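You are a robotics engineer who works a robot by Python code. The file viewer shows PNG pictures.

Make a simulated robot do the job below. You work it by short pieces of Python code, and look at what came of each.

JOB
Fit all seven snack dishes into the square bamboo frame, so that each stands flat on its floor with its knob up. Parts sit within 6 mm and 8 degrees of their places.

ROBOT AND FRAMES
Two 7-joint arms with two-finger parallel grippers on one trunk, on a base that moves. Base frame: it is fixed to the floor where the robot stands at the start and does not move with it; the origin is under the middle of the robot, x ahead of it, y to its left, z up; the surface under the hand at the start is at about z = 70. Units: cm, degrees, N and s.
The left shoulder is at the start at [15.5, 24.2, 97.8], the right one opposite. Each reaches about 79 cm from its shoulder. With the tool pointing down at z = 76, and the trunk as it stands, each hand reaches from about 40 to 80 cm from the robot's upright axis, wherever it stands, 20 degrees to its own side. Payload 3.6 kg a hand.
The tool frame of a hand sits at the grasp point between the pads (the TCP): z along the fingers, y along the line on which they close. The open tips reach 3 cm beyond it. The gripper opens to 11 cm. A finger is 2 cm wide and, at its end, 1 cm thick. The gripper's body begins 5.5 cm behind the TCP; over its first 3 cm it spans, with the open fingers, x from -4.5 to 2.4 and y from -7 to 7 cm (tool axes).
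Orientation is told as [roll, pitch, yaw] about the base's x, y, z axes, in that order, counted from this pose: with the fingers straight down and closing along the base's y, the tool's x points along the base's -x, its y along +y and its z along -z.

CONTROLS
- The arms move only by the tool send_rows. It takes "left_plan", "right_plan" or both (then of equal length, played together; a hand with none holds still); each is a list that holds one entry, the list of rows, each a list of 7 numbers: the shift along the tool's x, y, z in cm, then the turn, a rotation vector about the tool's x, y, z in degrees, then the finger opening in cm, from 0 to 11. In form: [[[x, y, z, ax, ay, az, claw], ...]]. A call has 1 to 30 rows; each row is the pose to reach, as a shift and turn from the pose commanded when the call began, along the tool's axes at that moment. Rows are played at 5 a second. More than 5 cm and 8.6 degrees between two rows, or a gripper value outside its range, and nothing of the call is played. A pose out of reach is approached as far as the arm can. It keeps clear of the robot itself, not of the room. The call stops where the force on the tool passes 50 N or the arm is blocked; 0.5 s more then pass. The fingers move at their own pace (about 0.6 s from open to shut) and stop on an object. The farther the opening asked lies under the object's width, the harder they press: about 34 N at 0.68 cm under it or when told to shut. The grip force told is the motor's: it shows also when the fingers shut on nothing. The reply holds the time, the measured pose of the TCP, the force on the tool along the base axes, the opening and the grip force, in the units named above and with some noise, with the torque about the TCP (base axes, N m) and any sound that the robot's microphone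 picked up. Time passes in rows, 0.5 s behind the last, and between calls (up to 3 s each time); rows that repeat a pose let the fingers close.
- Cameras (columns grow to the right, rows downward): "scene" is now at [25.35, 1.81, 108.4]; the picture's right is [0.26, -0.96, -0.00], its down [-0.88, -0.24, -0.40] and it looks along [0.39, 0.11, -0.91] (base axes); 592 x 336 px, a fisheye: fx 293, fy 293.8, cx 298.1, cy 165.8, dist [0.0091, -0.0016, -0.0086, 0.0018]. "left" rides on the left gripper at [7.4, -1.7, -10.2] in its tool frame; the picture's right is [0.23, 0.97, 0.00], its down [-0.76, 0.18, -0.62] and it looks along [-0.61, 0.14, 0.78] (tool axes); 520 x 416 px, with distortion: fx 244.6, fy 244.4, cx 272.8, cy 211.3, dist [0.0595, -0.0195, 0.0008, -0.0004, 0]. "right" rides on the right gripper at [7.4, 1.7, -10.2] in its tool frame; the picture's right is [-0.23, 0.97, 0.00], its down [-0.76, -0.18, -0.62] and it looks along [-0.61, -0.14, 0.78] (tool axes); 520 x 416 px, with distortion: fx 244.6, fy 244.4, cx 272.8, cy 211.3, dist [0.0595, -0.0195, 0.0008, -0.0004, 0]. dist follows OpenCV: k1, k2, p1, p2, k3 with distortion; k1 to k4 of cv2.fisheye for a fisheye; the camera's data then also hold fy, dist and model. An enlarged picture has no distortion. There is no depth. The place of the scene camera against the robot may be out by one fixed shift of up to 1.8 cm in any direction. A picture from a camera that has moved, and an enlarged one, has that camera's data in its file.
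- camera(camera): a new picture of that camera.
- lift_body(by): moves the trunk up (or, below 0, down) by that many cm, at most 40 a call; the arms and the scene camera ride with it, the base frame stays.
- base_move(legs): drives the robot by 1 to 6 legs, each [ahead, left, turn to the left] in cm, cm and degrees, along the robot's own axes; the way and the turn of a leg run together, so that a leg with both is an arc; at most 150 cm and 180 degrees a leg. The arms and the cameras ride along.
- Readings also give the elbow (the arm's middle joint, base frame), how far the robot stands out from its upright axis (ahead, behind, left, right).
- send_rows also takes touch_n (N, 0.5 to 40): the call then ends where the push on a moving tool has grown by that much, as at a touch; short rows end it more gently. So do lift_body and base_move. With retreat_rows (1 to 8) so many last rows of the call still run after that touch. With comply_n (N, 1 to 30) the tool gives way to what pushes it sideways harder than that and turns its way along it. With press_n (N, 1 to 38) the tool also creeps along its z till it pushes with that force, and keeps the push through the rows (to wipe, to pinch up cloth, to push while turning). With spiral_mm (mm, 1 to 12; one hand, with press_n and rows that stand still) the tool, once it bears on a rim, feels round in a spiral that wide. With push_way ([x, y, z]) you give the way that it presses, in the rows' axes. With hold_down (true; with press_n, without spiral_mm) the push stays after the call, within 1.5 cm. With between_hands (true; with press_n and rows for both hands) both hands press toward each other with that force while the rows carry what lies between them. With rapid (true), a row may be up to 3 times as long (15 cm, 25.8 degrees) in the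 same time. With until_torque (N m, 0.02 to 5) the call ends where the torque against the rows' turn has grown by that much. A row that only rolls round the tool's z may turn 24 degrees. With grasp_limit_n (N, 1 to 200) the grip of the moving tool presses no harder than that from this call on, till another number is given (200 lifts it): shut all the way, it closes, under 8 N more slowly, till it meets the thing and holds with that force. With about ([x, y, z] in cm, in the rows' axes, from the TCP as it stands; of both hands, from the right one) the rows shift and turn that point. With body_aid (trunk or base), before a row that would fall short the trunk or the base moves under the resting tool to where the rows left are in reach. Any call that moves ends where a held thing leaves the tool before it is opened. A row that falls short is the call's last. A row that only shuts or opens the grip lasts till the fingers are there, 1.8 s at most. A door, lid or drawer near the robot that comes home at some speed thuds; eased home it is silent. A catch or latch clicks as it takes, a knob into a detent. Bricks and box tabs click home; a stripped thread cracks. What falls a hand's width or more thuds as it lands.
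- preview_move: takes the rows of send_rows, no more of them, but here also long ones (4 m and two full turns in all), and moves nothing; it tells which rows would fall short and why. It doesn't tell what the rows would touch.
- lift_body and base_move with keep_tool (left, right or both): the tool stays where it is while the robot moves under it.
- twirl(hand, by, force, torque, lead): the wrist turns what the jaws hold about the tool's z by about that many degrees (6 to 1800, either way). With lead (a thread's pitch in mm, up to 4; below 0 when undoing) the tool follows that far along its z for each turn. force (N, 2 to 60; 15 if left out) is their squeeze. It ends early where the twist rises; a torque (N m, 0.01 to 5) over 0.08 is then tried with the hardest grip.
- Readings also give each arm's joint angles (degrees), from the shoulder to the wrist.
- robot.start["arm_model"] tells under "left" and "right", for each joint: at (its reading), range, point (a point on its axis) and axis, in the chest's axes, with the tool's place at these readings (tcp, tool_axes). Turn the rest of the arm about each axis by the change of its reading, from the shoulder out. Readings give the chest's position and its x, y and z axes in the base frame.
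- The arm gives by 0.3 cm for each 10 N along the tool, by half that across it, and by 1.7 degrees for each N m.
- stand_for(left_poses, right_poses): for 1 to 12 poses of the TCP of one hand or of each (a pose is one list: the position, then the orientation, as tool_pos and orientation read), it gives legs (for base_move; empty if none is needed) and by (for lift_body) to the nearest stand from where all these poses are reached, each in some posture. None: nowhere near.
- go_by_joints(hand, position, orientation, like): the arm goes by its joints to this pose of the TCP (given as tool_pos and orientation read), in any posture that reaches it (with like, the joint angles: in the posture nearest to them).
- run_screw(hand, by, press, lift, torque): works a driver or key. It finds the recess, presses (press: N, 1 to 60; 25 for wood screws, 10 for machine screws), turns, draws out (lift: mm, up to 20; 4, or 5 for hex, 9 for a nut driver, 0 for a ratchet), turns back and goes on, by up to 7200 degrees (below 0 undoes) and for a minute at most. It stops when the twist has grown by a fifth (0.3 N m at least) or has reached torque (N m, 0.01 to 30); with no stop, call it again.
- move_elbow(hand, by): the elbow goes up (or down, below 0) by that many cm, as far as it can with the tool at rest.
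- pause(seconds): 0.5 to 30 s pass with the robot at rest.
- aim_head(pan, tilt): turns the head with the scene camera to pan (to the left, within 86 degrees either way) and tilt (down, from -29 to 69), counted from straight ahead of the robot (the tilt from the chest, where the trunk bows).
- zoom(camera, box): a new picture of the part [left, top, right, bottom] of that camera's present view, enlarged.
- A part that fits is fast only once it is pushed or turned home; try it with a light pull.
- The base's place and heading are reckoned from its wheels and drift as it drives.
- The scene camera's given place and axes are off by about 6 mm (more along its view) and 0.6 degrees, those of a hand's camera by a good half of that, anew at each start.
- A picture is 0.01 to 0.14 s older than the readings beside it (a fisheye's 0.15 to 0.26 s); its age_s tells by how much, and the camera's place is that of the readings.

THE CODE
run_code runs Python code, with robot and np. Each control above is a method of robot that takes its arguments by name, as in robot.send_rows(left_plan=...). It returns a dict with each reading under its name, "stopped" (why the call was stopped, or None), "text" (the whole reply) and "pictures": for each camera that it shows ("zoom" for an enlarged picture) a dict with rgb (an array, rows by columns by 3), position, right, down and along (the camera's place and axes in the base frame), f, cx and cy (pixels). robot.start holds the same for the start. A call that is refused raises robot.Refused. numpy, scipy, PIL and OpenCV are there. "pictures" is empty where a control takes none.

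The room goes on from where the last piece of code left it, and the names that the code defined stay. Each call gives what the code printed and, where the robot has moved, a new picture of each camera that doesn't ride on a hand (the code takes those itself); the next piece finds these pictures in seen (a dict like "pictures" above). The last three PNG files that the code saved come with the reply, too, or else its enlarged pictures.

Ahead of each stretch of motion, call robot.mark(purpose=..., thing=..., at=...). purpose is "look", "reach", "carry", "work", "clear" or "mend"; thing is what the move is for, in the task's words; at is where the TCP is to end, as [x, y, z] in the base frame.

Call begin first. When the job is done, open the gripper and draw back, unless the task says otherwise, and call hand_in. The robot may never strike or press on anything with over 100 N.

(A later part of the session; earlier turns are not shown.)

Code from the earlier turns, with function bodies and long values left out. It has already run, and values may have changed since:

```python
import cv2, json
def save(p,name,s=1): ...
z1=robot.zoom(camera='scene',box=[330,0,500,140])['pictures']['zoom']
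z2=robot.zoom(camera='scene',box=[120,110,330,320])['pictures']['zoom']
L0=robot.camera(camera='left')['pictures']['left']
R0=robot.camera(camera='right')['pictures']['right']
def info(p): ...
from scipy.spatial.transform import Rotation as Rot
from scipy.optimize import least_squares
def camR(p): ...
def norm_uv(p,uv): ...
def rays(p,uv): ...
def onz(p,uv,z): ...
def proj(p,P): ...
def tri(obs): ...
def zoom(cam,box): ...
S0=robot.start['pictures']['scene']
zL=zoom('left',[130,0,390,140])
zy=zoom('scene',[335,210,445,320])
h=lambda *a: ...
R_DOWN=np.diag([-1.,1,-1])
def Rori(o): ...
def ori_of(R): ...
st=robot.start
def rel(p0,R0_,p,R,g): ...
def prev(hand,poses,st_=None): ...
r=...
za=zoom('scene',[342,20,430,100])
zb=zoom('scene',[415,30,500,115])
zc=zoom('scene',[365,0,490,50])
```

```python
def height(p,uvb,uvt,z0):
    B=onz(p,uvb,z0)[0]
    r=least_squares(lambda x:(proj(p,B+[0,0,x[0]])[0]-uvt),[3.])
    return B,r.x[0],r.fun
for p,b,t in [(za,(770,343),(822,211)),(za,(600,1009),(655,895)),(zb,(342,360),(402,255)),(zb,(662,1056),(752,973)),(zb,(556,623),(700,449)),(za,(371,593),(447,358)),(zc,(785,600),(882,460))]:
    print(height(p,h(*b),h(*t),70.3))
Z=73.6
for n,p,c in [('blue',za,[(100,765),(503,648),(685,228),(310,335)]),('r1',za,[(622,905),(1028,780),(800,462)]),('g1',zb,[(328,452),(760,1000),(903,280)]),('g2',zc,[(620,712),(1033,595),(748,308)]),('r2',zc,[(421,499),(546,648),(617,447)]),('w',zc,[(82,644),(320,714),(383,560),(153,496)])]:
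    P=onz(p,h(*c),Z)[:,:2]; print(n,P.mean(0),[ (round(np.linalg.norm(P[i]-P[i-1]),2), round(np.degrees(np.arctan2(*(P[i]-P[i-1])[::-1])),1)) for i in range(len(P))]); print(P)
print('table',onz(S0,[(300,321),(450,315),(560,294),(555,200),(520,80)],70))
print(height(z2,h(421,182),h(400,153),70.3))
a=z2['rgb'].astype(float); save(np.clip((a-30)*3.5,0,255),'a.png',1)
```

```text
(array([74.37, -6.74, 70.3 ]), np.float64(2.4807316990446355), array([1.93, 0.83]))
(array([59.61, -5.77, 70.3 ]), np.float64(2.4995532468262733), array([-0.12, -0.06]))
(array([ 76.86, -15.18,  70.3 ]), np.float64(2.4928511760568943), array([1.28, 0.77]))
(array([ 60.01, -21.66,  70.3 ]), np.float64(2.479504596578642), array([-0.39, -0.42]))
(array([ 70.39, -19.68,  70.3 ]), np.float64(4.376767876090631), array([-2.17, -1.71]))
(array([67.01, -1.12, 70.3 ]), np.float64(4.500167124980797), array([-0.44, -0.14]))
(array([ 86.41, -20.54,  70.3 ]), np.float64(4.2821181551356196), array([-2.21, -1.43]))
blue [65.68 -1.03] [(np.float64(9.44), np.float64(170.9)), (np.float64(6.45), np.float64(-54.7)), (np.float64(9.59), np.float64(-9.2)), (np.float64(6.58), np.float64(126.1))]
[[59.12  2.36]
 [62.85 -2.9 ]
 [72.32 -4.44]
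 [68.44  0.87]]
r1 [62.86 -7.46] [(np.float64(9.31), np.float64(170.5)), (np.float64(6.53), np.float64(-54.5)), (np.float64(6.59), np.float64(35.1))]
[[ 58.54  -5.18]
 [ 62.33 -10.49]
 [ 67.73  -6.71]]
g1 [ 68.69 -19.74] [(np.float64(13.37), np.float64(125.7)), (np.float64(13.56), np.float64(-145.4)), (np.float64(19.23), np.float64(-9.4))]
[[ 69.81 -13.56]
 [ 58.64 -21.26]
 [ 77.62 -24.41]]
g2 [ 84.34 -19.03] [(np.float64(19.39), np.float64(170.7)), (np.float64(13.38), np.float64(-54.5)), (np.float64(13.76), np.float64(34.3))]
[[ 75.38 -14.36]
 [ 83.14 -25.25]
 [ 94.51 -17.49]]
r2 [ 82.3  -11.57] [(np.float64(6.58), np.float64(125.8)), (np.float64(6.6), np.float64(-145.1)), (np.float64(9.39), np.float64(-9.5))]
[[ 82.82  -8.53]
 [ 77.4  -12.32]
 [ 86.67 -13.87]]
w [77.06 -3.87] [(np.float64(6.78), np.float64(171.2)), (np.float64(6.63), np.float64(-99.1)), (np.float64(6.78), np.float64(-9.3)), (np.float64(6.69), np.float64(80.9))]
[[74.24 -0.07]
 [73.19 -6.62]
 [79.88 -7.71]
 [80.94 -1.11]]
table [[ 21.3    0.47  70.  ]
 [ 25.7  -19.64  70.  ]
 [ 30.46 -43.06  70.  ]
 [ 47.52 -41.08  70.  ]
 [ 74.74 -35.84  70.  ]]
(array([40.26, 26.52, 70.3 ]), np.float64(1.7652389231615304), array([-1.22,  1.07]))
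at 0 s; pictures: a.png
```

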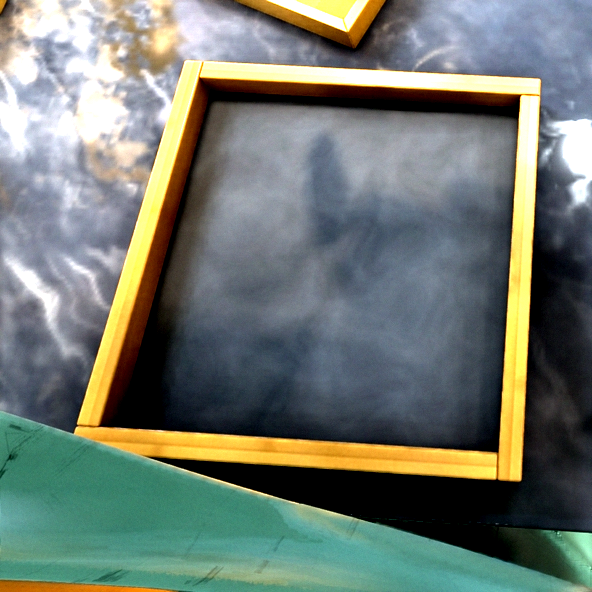

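```python
AM=robot.start['arm_model']
CH_p=np.array(st['chest position']); CH_R=np.array(st['chest axes']).T
def fk(hand,q,full=False):
    m=AM[hand];R=np.eye(3);t=np.zeros(3);pts=[]
    for i in range(7):
        a=np.array(m['axis'][i]);a/=np.linalg.norm(a);c=np.array(m['point'][i])
        pts.append(R@c+t)
        Ri=Rot.from_rotvec(a*np.radians(q[i]-m['at'][i])).as_matrix()
        t=R@(c-Ri@c)+t;R=R@Ri
    p=CH_R@(R@np.array(m['tcp'])+t)+CH_p; Q=CH_R@R@np.array(m['tool_axes']).T
    if full: return p,Q,np.array(pts)@CH_R.T+CH_p
    return p,Q
for hd in ('left','right'):
    p,Q,pts=fk(hd,AM[hd]['at'],True); print(p,ori_of(Q)); print(pts)
    for q4 in (2,10,20,30,40,130,140,144):
        q=list(AM[hd]['at']);q[3]=q4;pts=fk(hd,q,True)[2];print(q4,np.linalg.norm(pts[5]-pts[1]).round(1),end='; ')
    print()
for yaw in (0,-30,-60,-90,-120,-150,-179):
    print(yaw,prev('left',[[33,-8,90,0,0,yaw],[30.3,-10.6,83,0,0,yaw],[30.3,-10.6,76,0,0,yaw]])['text'])
for yaw in (0,-45,-90):
    print(yaw,prev('left',[[37.6,20.7,76,0,0,yaw]])['text'])
```

```text
[46.82 17.38 96.29] [-0.02 -0.02  0.04]
[[ 15.56  17.42  97.76]
 [ 15.56  24.22  97.76]
 [ 21.25  30.76 101.28]
 [ 36.35  43.94 110.45]
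 [ 41.33  36.04 112.95]
 [ 46.81  17.38 115.29]
 [ 46.82  17.38 109.79]]
2 60.1; 10 60.3; 20 60.1; 30 59.5; 40 58.4; 130 30.7; 140 26.1; 144 24.2; 
[ 40.13 -24.27  96.26] [-0.  0.  0.]
[[ 15.56 -17.31  97.76]
 [ 15.56 -24.12  97.76]
 [ 19.94 -32.26  99.25]
 [ 32.11 -49.88 104.41]
 [ 36.25 -42.37 108.87]
 [ 40.12 -24.27 115.25]
 [ 40.13 -24.27 109.76]]
2 60.1; 10 60.3; 20 60.1; 30 59.5; 40 58.4; 130 30.7; 140 26.1; 144 24.2; 
0 left hand would fall short: row 2, 3 (row 2: the arm would meet the robot's body; short by 3.2 cm and 0.0 degrees; the last pose is in reach with the trunk moved by 5.0 cm; with body_aid the robot looks for a place from which the rows are in reach)
-30 left hand would fall short: row 2, 3 (row 2: the arm would meet the robot's body; short by 6.5 cm and 0.0 degrees; the last pose is in reach with the trunk moved by 10.0 cm; with body_aid the robot looks for a place from which the rows are in reach)
-60 left hand would fall short: row 2, 3 (row 2: the arm would meet the robot's body; short by 4.5 cm and 0.0 degrees; the last pose is in reach with the trunk moved by 10.0 cm; with body_aid the robot looks for a place from which the rows are in reach)
-90 left hand would fall short: row 2, 3 (row 2: the arm would meet the robot's body; short by 4.6 cm and 0.0 degrees; another posture of the arm reaches the last pose; with body_aid the robot looks for a place from which the rows are in reach)
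-120 left hand would fall short: row 2, 3 (row 2: the arm would meet the robot's body; short by 4.8 cm and 0.0 degrees; the last pose is in reach with the trunk moved by 5.0 cm; with body_aid the robot looks for a place from which the rows are in reach)
-150 left hand would fall short: row 3 (row 3: the arm would meet the robot's body; short by 6.8 cm and 0.0 degrees; another posture of the arm reaches the last pose; with body_aid the robot looks for a place from which the rows are in reach)
-179 every row is in reach
0 left hand would fall short: row 1 (row 1: joint 4 at its end (1 is at the shoulder); short by 4.7 cm and 0.0 degrees; the last pose is in reach with the trunk moved by 5.0 cm; with body_aid the robot looks for a place from which the rows are in reach)
-45 left hand would fall short: row 1 (row 1: joint 4 at its end (1 is at the shoulder); short by 4.7 cm and 10.0 degrees; the last pose is in reach with the trunk moved by 5.0 cm; with body_aid the robot looks for a place from which the rows are in reach)
-90 left hand would fall short: row 1 (row 1: joint 4 at its end (1 is at the shoulder); short by 4.2 cm and 16.0 degrees; the last pose is in reach with the trunk moved by 5.0 cm; with body_aid the robot looks for a place from which the rows are in reach)
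at 0 s; pictures: scene
```

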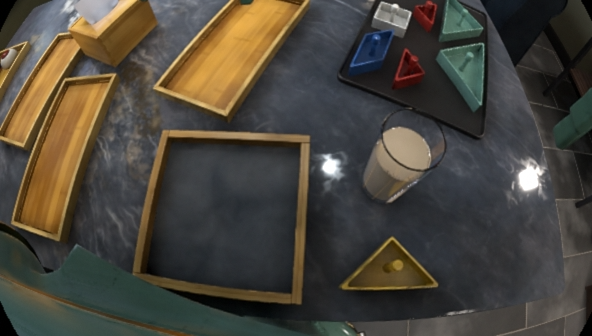

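```python
import time,re
t0=time.time()
def code(t):
    if 'every row' in t: return ' ok '
    c='B' if 'body' in t.split('with body_aid')[0] else ('S' if 'stretched' in t else ('J'+re.search(r'joint (\d)',t).group(1) if 'joint' in t else '?'))
    if 'another posture' in t: c+='p'
    return c.center(4)
ys=list(range(30,-25,-5))
print('    ',' '.join(str(y).center(4) for y in ys))
for x in (25,28,31,34,37,40,45,50):
    print(x,' ',' '.join(code(prev('right',[[50,-15,86,0,0,45],[x+3,y,84,0,0,80],[x,y,82,0,0,80],[x,y,76,0,0,80]])['text']) for y in ys), round(time.time()-t0))
    if time.time()-t0>80: break
```

```text
30   25   20   15   10   5    0    -5  -10  -15  -20 
25    J7   J7   J7   J7   J7   J7   J7   J7   J7   J7   J7  5
28    J7   J7   J7   J7   J7   J7   J7   J7   J7   J7   J7  10
31    J7   J7   J7  J7p   J7   J7   J7   J7   J7   J7   J7  15
34    J7   J7   J7  J7p  J7p  J7p  J7p  J7p   J7   J7   J7  20
37    J7   J7   J7  J7p  J7p  J7p  J7p  J7p  J7p   J7   J7  24
40    J7   J7   J7  J7p  J7p  J7p  J7p  J7p  J7p  J7p  J7p  29
45    J7   J7   J7   J7   J7  J7p  J7p  J7p  J7p  J7p  J7p  33
50    J7   J7   J7   J7   J7  J7p  J7p  J7p  J7p  J7p  J7p  37
at 0 s; pictures: scene
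```

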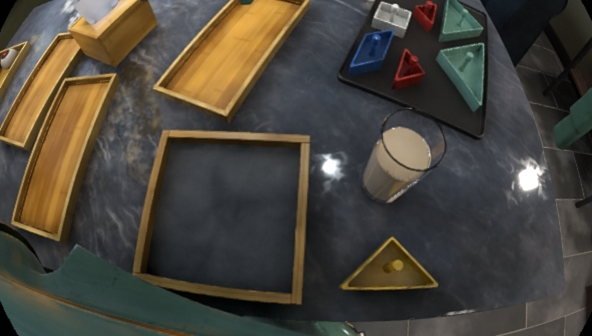

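```python
t0=time.time()
ys=list(range(25,-25,-5))
for yaw in (-45,-120):
  print(yaw,' '.join(str(y).center(4) for y in ys))
  for x in (25,28,31,34,37,40,45,50):
    print(x,' ',' '.join(code(prev('right',[[46,-12,90,0,0,yaw/2],[x+3,y,86,0,0,yaw],[x,y,82,0,0,yaw],[x,y,76,0,0,yaw]])['text']) for y in ys), round(time.time()-t0))
```

```text
-45  25   20   15   10   5    0    -5  -10  -15  -20 
25    ?    ?    B    B    B    B    B    J4   J4   J4  5
28    ?    ?    Bp   B    B    B    B    J4   J4   J4  9
31    ?    ?    ?p   Bp   B    B    B    J4   J4   J4  14
34    ?    ?    ?p   ok   ok   ok   ok   J4   J4   J4  17
37    ?    ?    ?p   ?p   ok   ok   ok   ok   J4   J4  21
40    ?    ?    ?p   ?p   ok   ok   ok   ok   ok   ok  24
45    ?    ?    ?    ?    ok   ok   ok   ok   ok   ok  27
50    ?    ?    ?    ?    ok   ok   ok   ok   ok   ok  30
-120  25   20   15   10   5    0    -5  -10  -15  -20 
25    ?    J2   B    B    B    B    B    J4   J4   J4  35
28    ?    ?    ok   B    B    B    B    J4   J4   J4  40
31    ?    ?    ?p   ok   B    B    B    J4   J4   J4  45
34    ?    ?    ?p   ok   ok   ok   ok   J4   J4   J4  49
37    ?    ?    ?p   ?p   ok   ok   ok   ok   J4   J4  53
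40    ?    ?    ?p   ?p   ok   ok   ok   ok   ok   ok  56
45    ?    ?    ?    ?    ok   ok   ok   ok   ok   ok  60
50    ?    ?    ?    ?    ok   ok   ok   ok   ok   ok  63
at 0 s; pictures: scene
```

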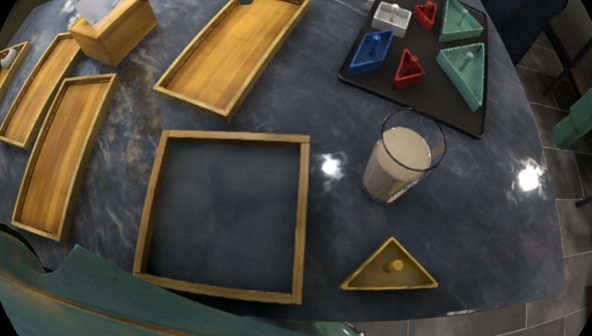

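```python
robot.mark(purpose='look',thing='floor to the right, where the base must go',at=[40.2,-24.4,96.3])
r=robot.aim_head(pan=-75,tilt=55); print(r['text']); st=r
S1=robot.camera(camera='scene')['pictures']['scene']; info(S1)
def ortho(p,z,x0,x1,y0,y1,s):
    xs=np.arange(x1,x0,-1/s);ys=np.arange(y1,y0,-1/s)
    X,Y=np.meshgrid(xs,ys,indexing='ij');P=np.c_[X.ravel(),Y.ravel(),np.full(X.size,z)]
    uv=proj(p,P); c=(P-p['position'])@camR(p); uv[c[:,2]<0.3*np.linalg.norm(c,axis=1)]=-10
    uv=uv.reshape(*X.shape,2).astype(np.float32)
    return cv2.remap(np.asarray(p['rgb'],np.uint8),uv[...,0],uv[...,1],cv2.INTER_CUBIC)
save(S1,'a.png',2.5)
save(np.hstack([ortho(p,0,-80,120,-160,40,3) for p in (S0,S1)]),'b.png')
```

```text
time_s: 2.0
left_tool_pos: [46.89, 17.34, 96.33]
left_orientation: [0.1, 0.1, 0.0]
left_force: [0.8, -0.1, -1.1]
left_torque: [0.02, -0.01, 0.01]
left_grip_width: 11.01
left_grip_force: 0.0
left_joint angles: [144.2, 44.3, -93.0, 116.7, 159.8, -119.5, 114.3]
left_elbow: [36.43, 43.87, 110.73]
right_tool_pos: [40.22, -24.4, 96.32]
right_orientation: [0.0, 0.1, 0.0]
right_force: [0.3, -0.6, -0.5]
right_torque: [0.01, -0.02, 0.03]
right_grip_width: 10.96
right_grip_force: 0.1
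right_joint angles: [131.2, 60.4, -71.1, 131.1, -112.4, 140.3, -156.4]
right_elbow: [32.13, -49.69, 104.38]
trunk travel left (down, up): [-9.8, 66.5]
robot x, y, heading: [-0.07, 0.13, -0.1]
stands out: [52.5, 27.2, 50.1, 56.7]
chest position: [13.78, 0.05, 98.48]
chest axes: [[0.9245, 0.0, -0.3812], [0.0, 1.0, 0.0], [0.3812, 0.0, 0.9245]]
head pan, tilt: [-74.9, 55.0]
{'position': array([ 20.93,  -8.28, 109.9 ]), 'right': array([-0.97, -0.26,  0.  ]), 'down': array([-0.21,  0.79, -0.57]), 'along': array([ 0.15, -0.55, -0.82]), 'f': 293.0, 'cx': 298.1, 'cy': 165.8, 'fy': 293.8, 'dist': array([ 0.01, -0.  , -0.01,  0.  ]), 'model': 'fisheye', 'age_s': 0.227} (336, 592, 3)
at 2 s; pictures: scene, a.png, b.png
```

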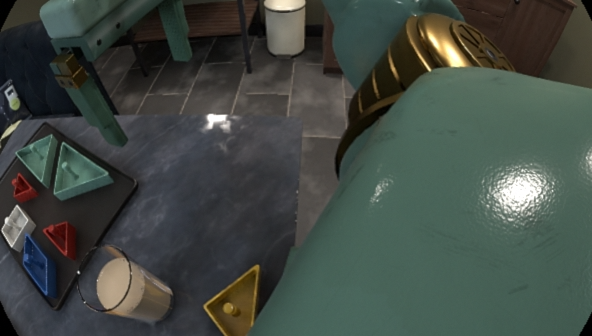

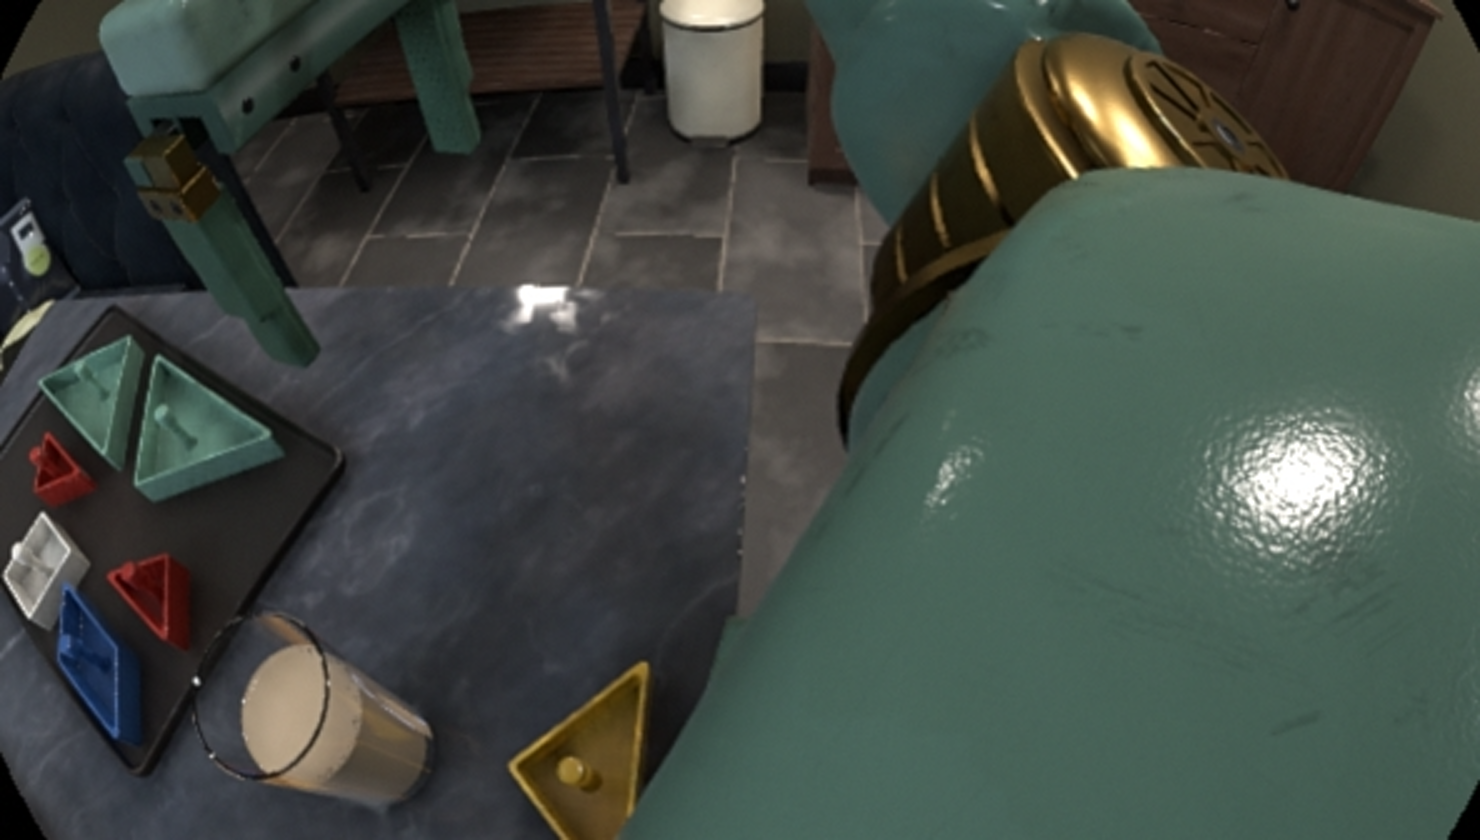

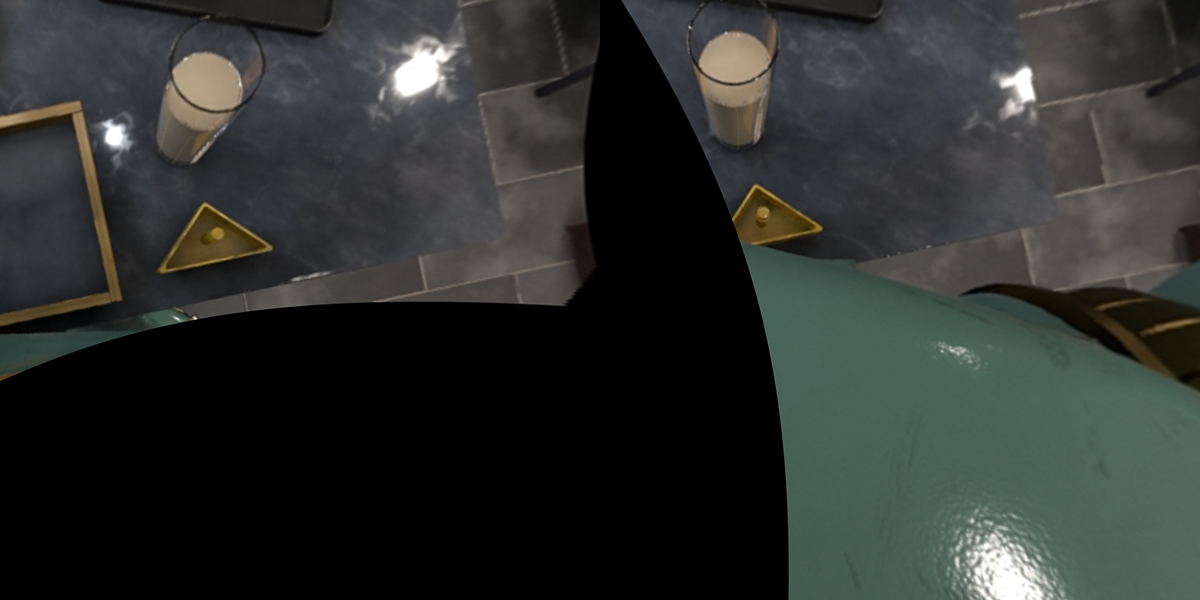

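```python
def R2(a): a=np.radians(a); return np.array([[np.cos(a),-np.sin(a)],[np.sin(a),np.cos(a)]])
S1y=zoom('scene',[185,246,275,336]); S1t=zoom('scene',[0,120,150,310])
src={'y':(30.3,-10.6),'g2':(85.4,-21.2),'r2':(83.3,-13.5),'w':(78,-5.7),'g1':(69.4,-22),'r1':(63.4,-9.4),'b':(66.3,-2.8)}
slots={'L1':((0,4/3),-90),'L2':((4/3,0),180),'M':((-4/3,-4/3),-135),'S1':((-5/3,1),0),'Q':((-1,0),45),'S2':((0,-2/3),90),'P':((.5,-1.5),0)}
fc=np.array([32.3,12.7])
for k in (0,2):
  dst={n:fc+R2(11.6+90*k)@np.array(v[0])*5.1 for n,v in slots.items()}
  for th in (45,50,55,60,65):
    best=None
    for bx in np.arange(-5,15,.5):
      for by in np.arange(-50,-20,.5):
        B=np.array([bx,by]); sh=B+R2(th)@[15.5,-24.2]
        if (21-bx)*.977+(-1.2-by)*.213<22.5: continue
        Y=R2(-th)@(np.array(src['y'])-B)
        m=min(59.5-max(np.linalg.norm(np.array(p)-sh) for p in list(src.values())+list(dst.values())),np.linalg.norm(src['y']-sh)-24.8,Y[0]-33.5)
        if best is None or m>best[0]: best=(round(m,2),B,Y,sh)
    print(k,th,best)
def ik(hand,p,Q,q0,w=0.02):
    rg=np.array(AM[hand]['range']);mid=rg.mean(1);hw=(rg[:,1]-rg[:,0])/2
    lo=rg[:,0].copy();hi=rg[:,1].copy();lo[6]=-400;hi[6]=400
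    def f(q):
        a,b=fk(hand,q); return np.r_[a-p,Rot.from_matrix(b@Q.T).as_rotvec()*30,w*((q-mid)/hw)[:6]**2]
    r=least_squares(f,np.clip(q0,lo+.1,hi-.1),bounds=(lo,hi)); return r.x,np.linalg.norm(r.fun[:6])
B=np.array([4.,-38]);th=58
for n,p in list(src.items())+list(dst.items()):
    pr=np.r_[R2(-th)@(np.array(p)-B),76.2]
    q,e=ik('right',pr,Rori([0,0,-90-th]),np.array(AM['right']['at'][:6]+[0]),w=.2); print(n,pr,q.round(),round(e,2),fk('right',q,True)[2][3])
```

```text
0 45 (np.float64(1.29), array([  2.5, -32. ]), array([34.79, -4.53]), array([ 30.57, -38.15]))
0 50 (np.float64(1.97), array([  3., -34.]), array([35.47, -5.87]), array([ 31.5 , -37.68]))
0 55 (np.float64(2.41), array([  4.5, -36.5]), array([36.01, -6.28]), array([ 33.21, -37.68]))
0 60 (np.float64(2.42), array([  4.5, -39. ]), array([37.5 , -8.14]), array([ 33.21, -37.68]))
0 65 (np.float64(2.41), array([  4.5, -41.5]), array([ 38.91, -10.32]), array([ 32.98, -37.68]))
2 45 (np.float64(0.94), array([  1.5, -30.5]), array([34.44, -6.29]), array([ 29.57, -36.65]))
2 50 (np.float64(1.29), array([  2.5, -33. ]), array([35.03, -6.9 ]), array([ 31.  , -36.68]))
2 55 (np.float64(1.49), array([  5.5, -36. ]), array([35.03, -5.75]), array([ 34.21, -37.18]))
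2 60 (np.float64(1.57), array([  5.5, -38. ]), array([36.13, -7.78]), array([ 34.21, -36.68]))
2 65 (np.float64(1.7), array([  6.5, -40.5]), array([37.16, -8.93]), array([ 34.98, -36.68]))
y [37.17 -7.78 76.2 ] [ 118.   26. -101.  138. -122.   96.   50.] 0.0 [ 44.73 -35.25 100.3 ]
g2 [ 57.38 -60.13  76.2 ] [ 108.   69.  -88.   58. -123.  105.  -76.] 0.0 [ 29.62 -52.1   96.73]
r2 [ 62.8  -54.27  76.2 ] [ 112.   58.  -94.   54. -120.  103.  -69.] 0.0 [ 34.38 -49.16  97.26]
w [ 66.61 -45.64  76.2 ] [ 113.   50.  -97.   57. -118.  102.  -57.] 0.0 [ 37.77 -46.21  97.67]
g1 [ 48.23 -46.98  76.2 ] [  79.   86.  -59.  108. -127.  107.  -44.] 0.0 [ 20.45 -55.03  96.3 ]
r1 [ 55.73 -35.22  76.2 ] [ 108.   65.  -89.  104. -126.  106.  -27.] 0.0 [ 31.54 -51.04  96.56]
b [ 62.87 -34.18  76.2 ] [ 113.   52.  -96.   84. -121.  102.  -32.] 0.0 [ 37.02 -46.95  97.73]
L1 [53.07 -1.82 76.2 ] [ 118.   15. -102.   98. -114.   95.   22.] 0.0 [ 46.31 -29.48 100.42]
L2 [53.3   7.79 76.2 ] [ 118.   -2. -101.   81. -111.   95.   21.] 0.0 [ 46.52 -19.92 100.08]
M [67.61  2.63 76.2 ] [ 114.   -9. -102.   38. -111.  101.  -16.] 0.0 [ 45.91 -16.35  97.85]
S1 [60.16 -6.81 76.2 ] [ 117.   19. -102.   86. -114.   96.    5.] 0.0 [ 45.92 -31.57  99.84]
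Q [61.51 -0.83 76.2 ] [ 117.    7. -102.   73. -112.   96.    4.] 0.0 [ 46.81 -25.36  99.64]
S2 [60.45  5.21 76.2 ] [ 116.   -3. -102.   65. -111.   97.    5.] 0.0 [ 46.56 -19.84  99.3 ]
P [61.77  9.99 76.2 ] [ 114.  -15. -101.   46. -111.  100.   -3.] 0.0 [ 45.   -13.4   98.23]
at 2 s; pictures: 286_zoom.png, 287_zoom.png
```

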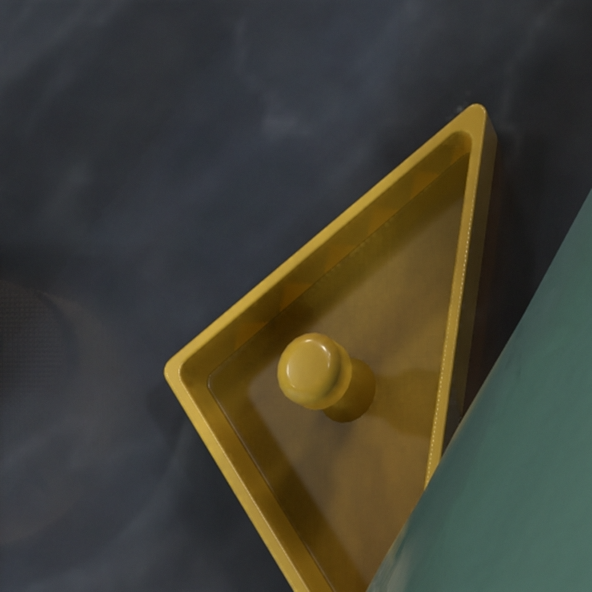

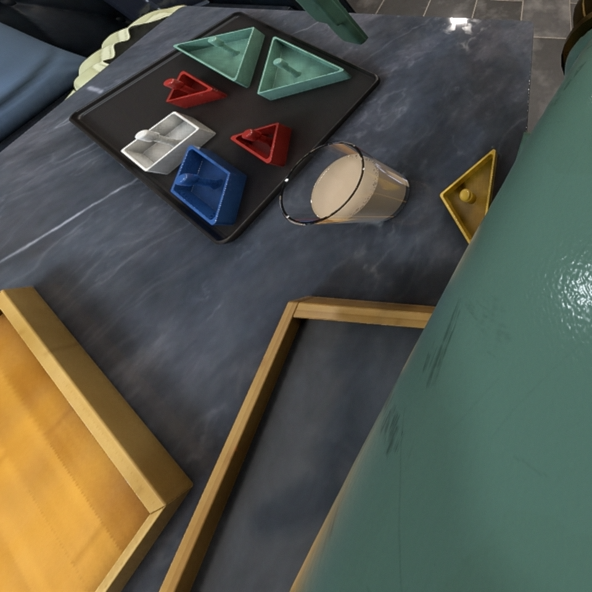

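```python
th=57; D=np.array([4.5,-37.5]); v=R2(-th/2)@D/np.sinc(th/360)
print(v)
robot.mark(purpose='reach',thing='stand from which the snack dishes and the frame are in reach',at=[float(x) for x in np.r_[D+R2(th)@[40.2,-24.4],96.3]])
r=robot.aim_head(pan=-15,tilt=52)
r=robot.base_move(legs=[[float(v[0]),float(v[1]),th]]); print(r['text']); st=r
S2=robot.camera(camera='scene')['pictures']['scene']; info(S2); save(S2,'a.png',2.5)
L1=robot.camera(camera='left')['pictures']['left']; R1=robot.camera(camera='right')['pictures']['right']
save(np.hstack([L1['rgb'],R1['rgb']]),'b.png',1.5)
```

```text
[-14.53 -36.59]
time_s: 6.8
left_tool_pos: [16.91, 10.8, 96.19]
left_orientation: [0.1, 0.1, 54.8]
left_force: [0.2, -0.1, -0.1]
left_torque: [0.02, -0.03, -0.01]
left_grip_width: 11.01
left_grip_force: 0.1
left_joint angles: [144.1, 44.3, -93.0, 116.7, 159.7, -119.5, 114.2]
left_elbow: [-11.1, 17.56, 110.48]
right_tool_pos: [47.15, -18.74, 96.3]
right_orientation: [0.1, 0.2, 54.7]
right_force: [0.0, 0.0, -0.8]
right_torque: [0.03, 0.01, -0.03]
right_grip_width: 10.96
right_grip_force: 0.1
right_joint angles: [131.3, 60.4, -71.1, 131.1, -112.4, 140.3, -156.4]
right_elbow: [63.33, -39.86, 104.47]
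trunk travel left (down, up): [-9.8, 66.5]
robot x, y, heading: [4.24, -37.38, 54.8]
stands out: [52.6, 29.0, 50.1, 56.7]
chest position: [11.99, -26.16, 98.59]
chest axes: [[0.5326, 0.7557, -0.3811], [-0.8174, 0.5761, 0.0002], [0.2197, 0.3114, 0.9245]]
head pan, tilt: [-15.1, 51.9]
{'position': array([ 21.73, -16.46, 110.38]), 'right': array([ 0.64, -0.77,  0.  ]), 'down': array([-0.61, -0.5 , -0.62]), 'along': array([ 0.47,  0.39, -0.79]), 'f': 293.0, 'cx': 298.1, 'cy': 165.8, 'fy': 293.8, 'dist': array([ 0.01, -0.  , -0.01,  0.  ]), 'model': 'fisheye', 'age_s': 0.236} (336, 592, 3)
at 7 s; pictures: scene, a.png, b.png
```

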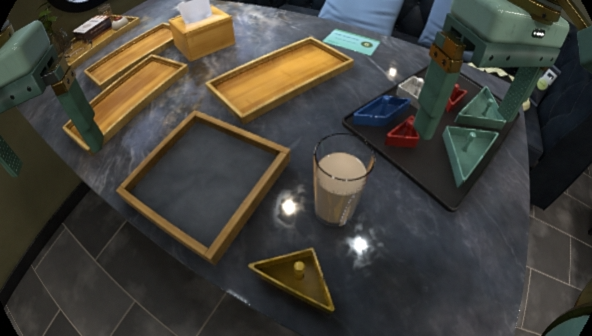

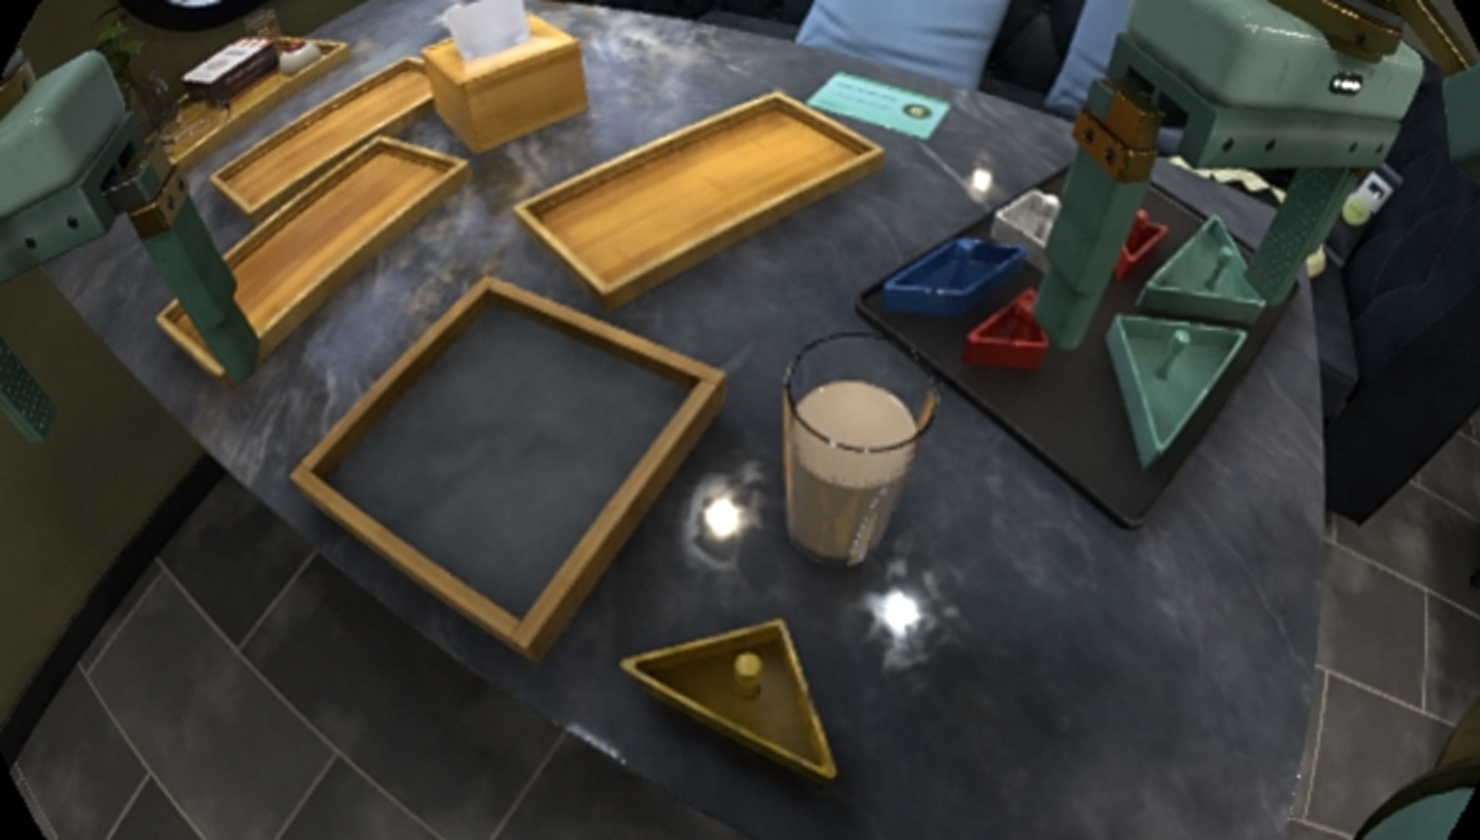

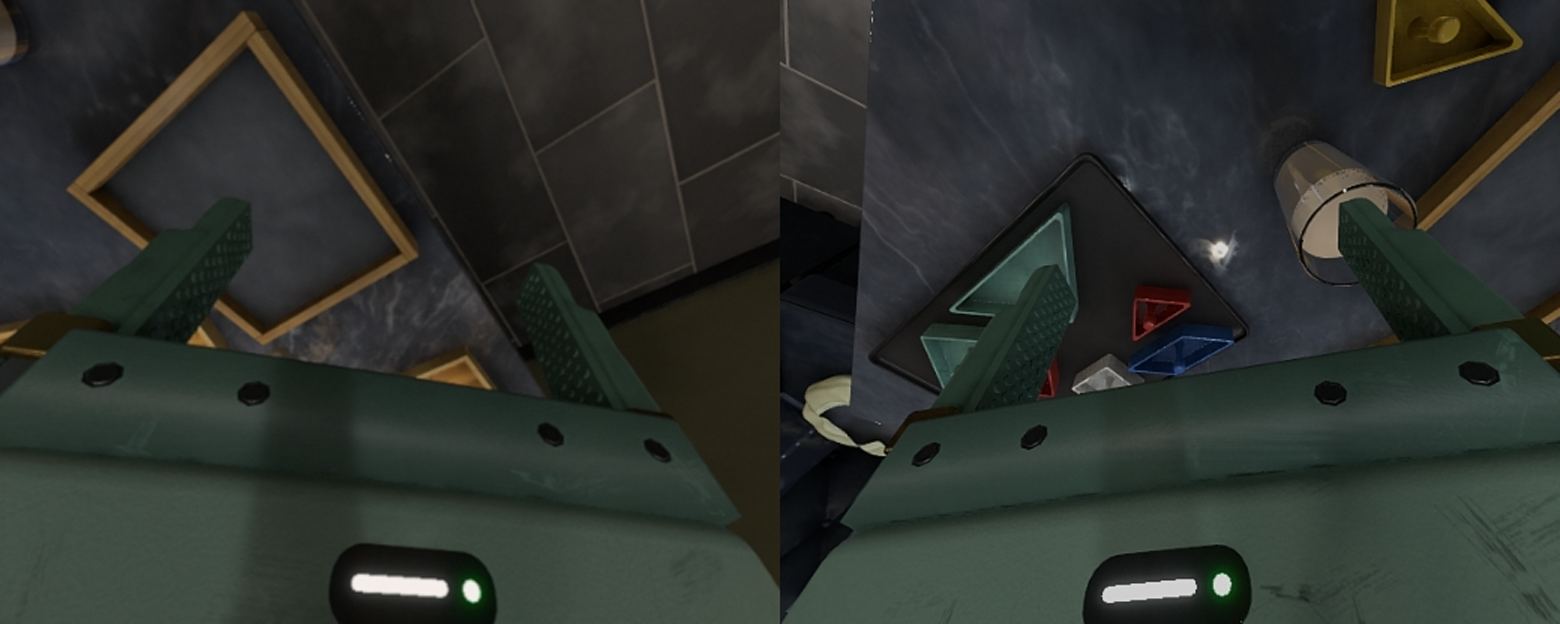

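```python
np.set_printoptions(precision=3,suppress=True,linewidth=170)
def cam_in_tool(p,s,hd):
    Q=Rori(s[hd+'_orientation']); return Q.T@(p['position']-np.array(s[hd+'_tool_pos'])), (Q.T@camR(p)).T.ravel()
for p,s,hd in [(L0,robot.start,'left'),(L1,st,'left'),(R0,robot.start,'right'),(R1,st,'right')]: print(*cam_in_tool(p,s,hd))
print(robot.camera(camera='right')['text'])
print('wall',onz(S2,[(0,298),(85,190)],0))
zcard=zoom('scene',[320,15,385,70])
S2f=zoom('scene',[110,100,300,275]); S2y=zoom('scene',[243,235,343,320])
L1f=zoom('left',[35,0,290,240]); R1y=zoom('right',[385,0,505,70])
save(zcard,'a.png'); save(np.hstack([S2f['rgb'],S2y['rgb']]),'b.png'); save(np.hstack([L1f['rgb'][:416],R1y['rgb'][:416]]),'c.png')
for p in (S2f,S2y,L1f,R1y): info(p)
```

```text
[  7.48   -1.782 -10.113] [ 0.228  0.974  0.001 -0.761  0.179 -0.623 -0.607  0.141  0.782]
[  7.423  -1.681 -10.28 ] [ 0.227  0.974  0.001 -0.761  0.178 -0.624 -0.608  0.141  0.782]
[ 7.3   1.78 -9.86] [-0.227  0.974 -0.002 -0.763 -0.179 -0.621 -0.605 -0.14   0.784]
[ 7.225  1.849 -9.952] [-0.224  0.975  0.002 -0.761 -0.174 -0.625 -0.608 -0.142  0.781]
taken
wall [[-82.42  104.007   0.   ]
 [  1.548 116.926   0.   ]]
{'position': array([ 21.73, -16.46, 110.38]), 'right': array([ 0.639, -0.769,  0.   ]), 'down': array([-0.605, -0.504, -0.616]), 'along': array([ 0.474,  0.394, -0.787]), 'f': 744.0, 'cx': 586.8, 'cy': 224.3, 'age_s': 0.236} (592, 592, 3)
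{'position': array([ 21.73, -16.46, 110.38]), 'right': array([ 0.639, -0.769,  0.   ]), 'down': array([-0.605, -0.504, -0.616]), 'along': array([ 0.474,  0.394, -0.787]), 'f': 1558.9, 'cx': 326.5, 'cy': -347.4, 'age_s': 0.236} (592, 592, 3)
{'position': array([ 14.03,   3.77, 106.48]), 'right': array([-0.927,  0.376,  0.001]), 'down': array([0.295, 0.725, 0.623]), 'along': array([ 0.233,  0.577, -0.782]), 'f': 436.4, 'cx': 448.8, 'cy': 366.1, 'age_s': 0.034} (417, 520, 3)
{'position': array([ 41.5 , -23.55, 106.28]), 'right': array([-0.666,  0.746, -0.001]), 'down': array([0.584, 0.522, 0.622]), 'along': array([ 0.465,  0.413, -0.783]), 'f': 1108.0, 'cx': -491.0, 'cy': 956.0, 'age_s': 0.044} (417, 520, 3)
at 7 s; pictures: a.png, b.png, c.png
```

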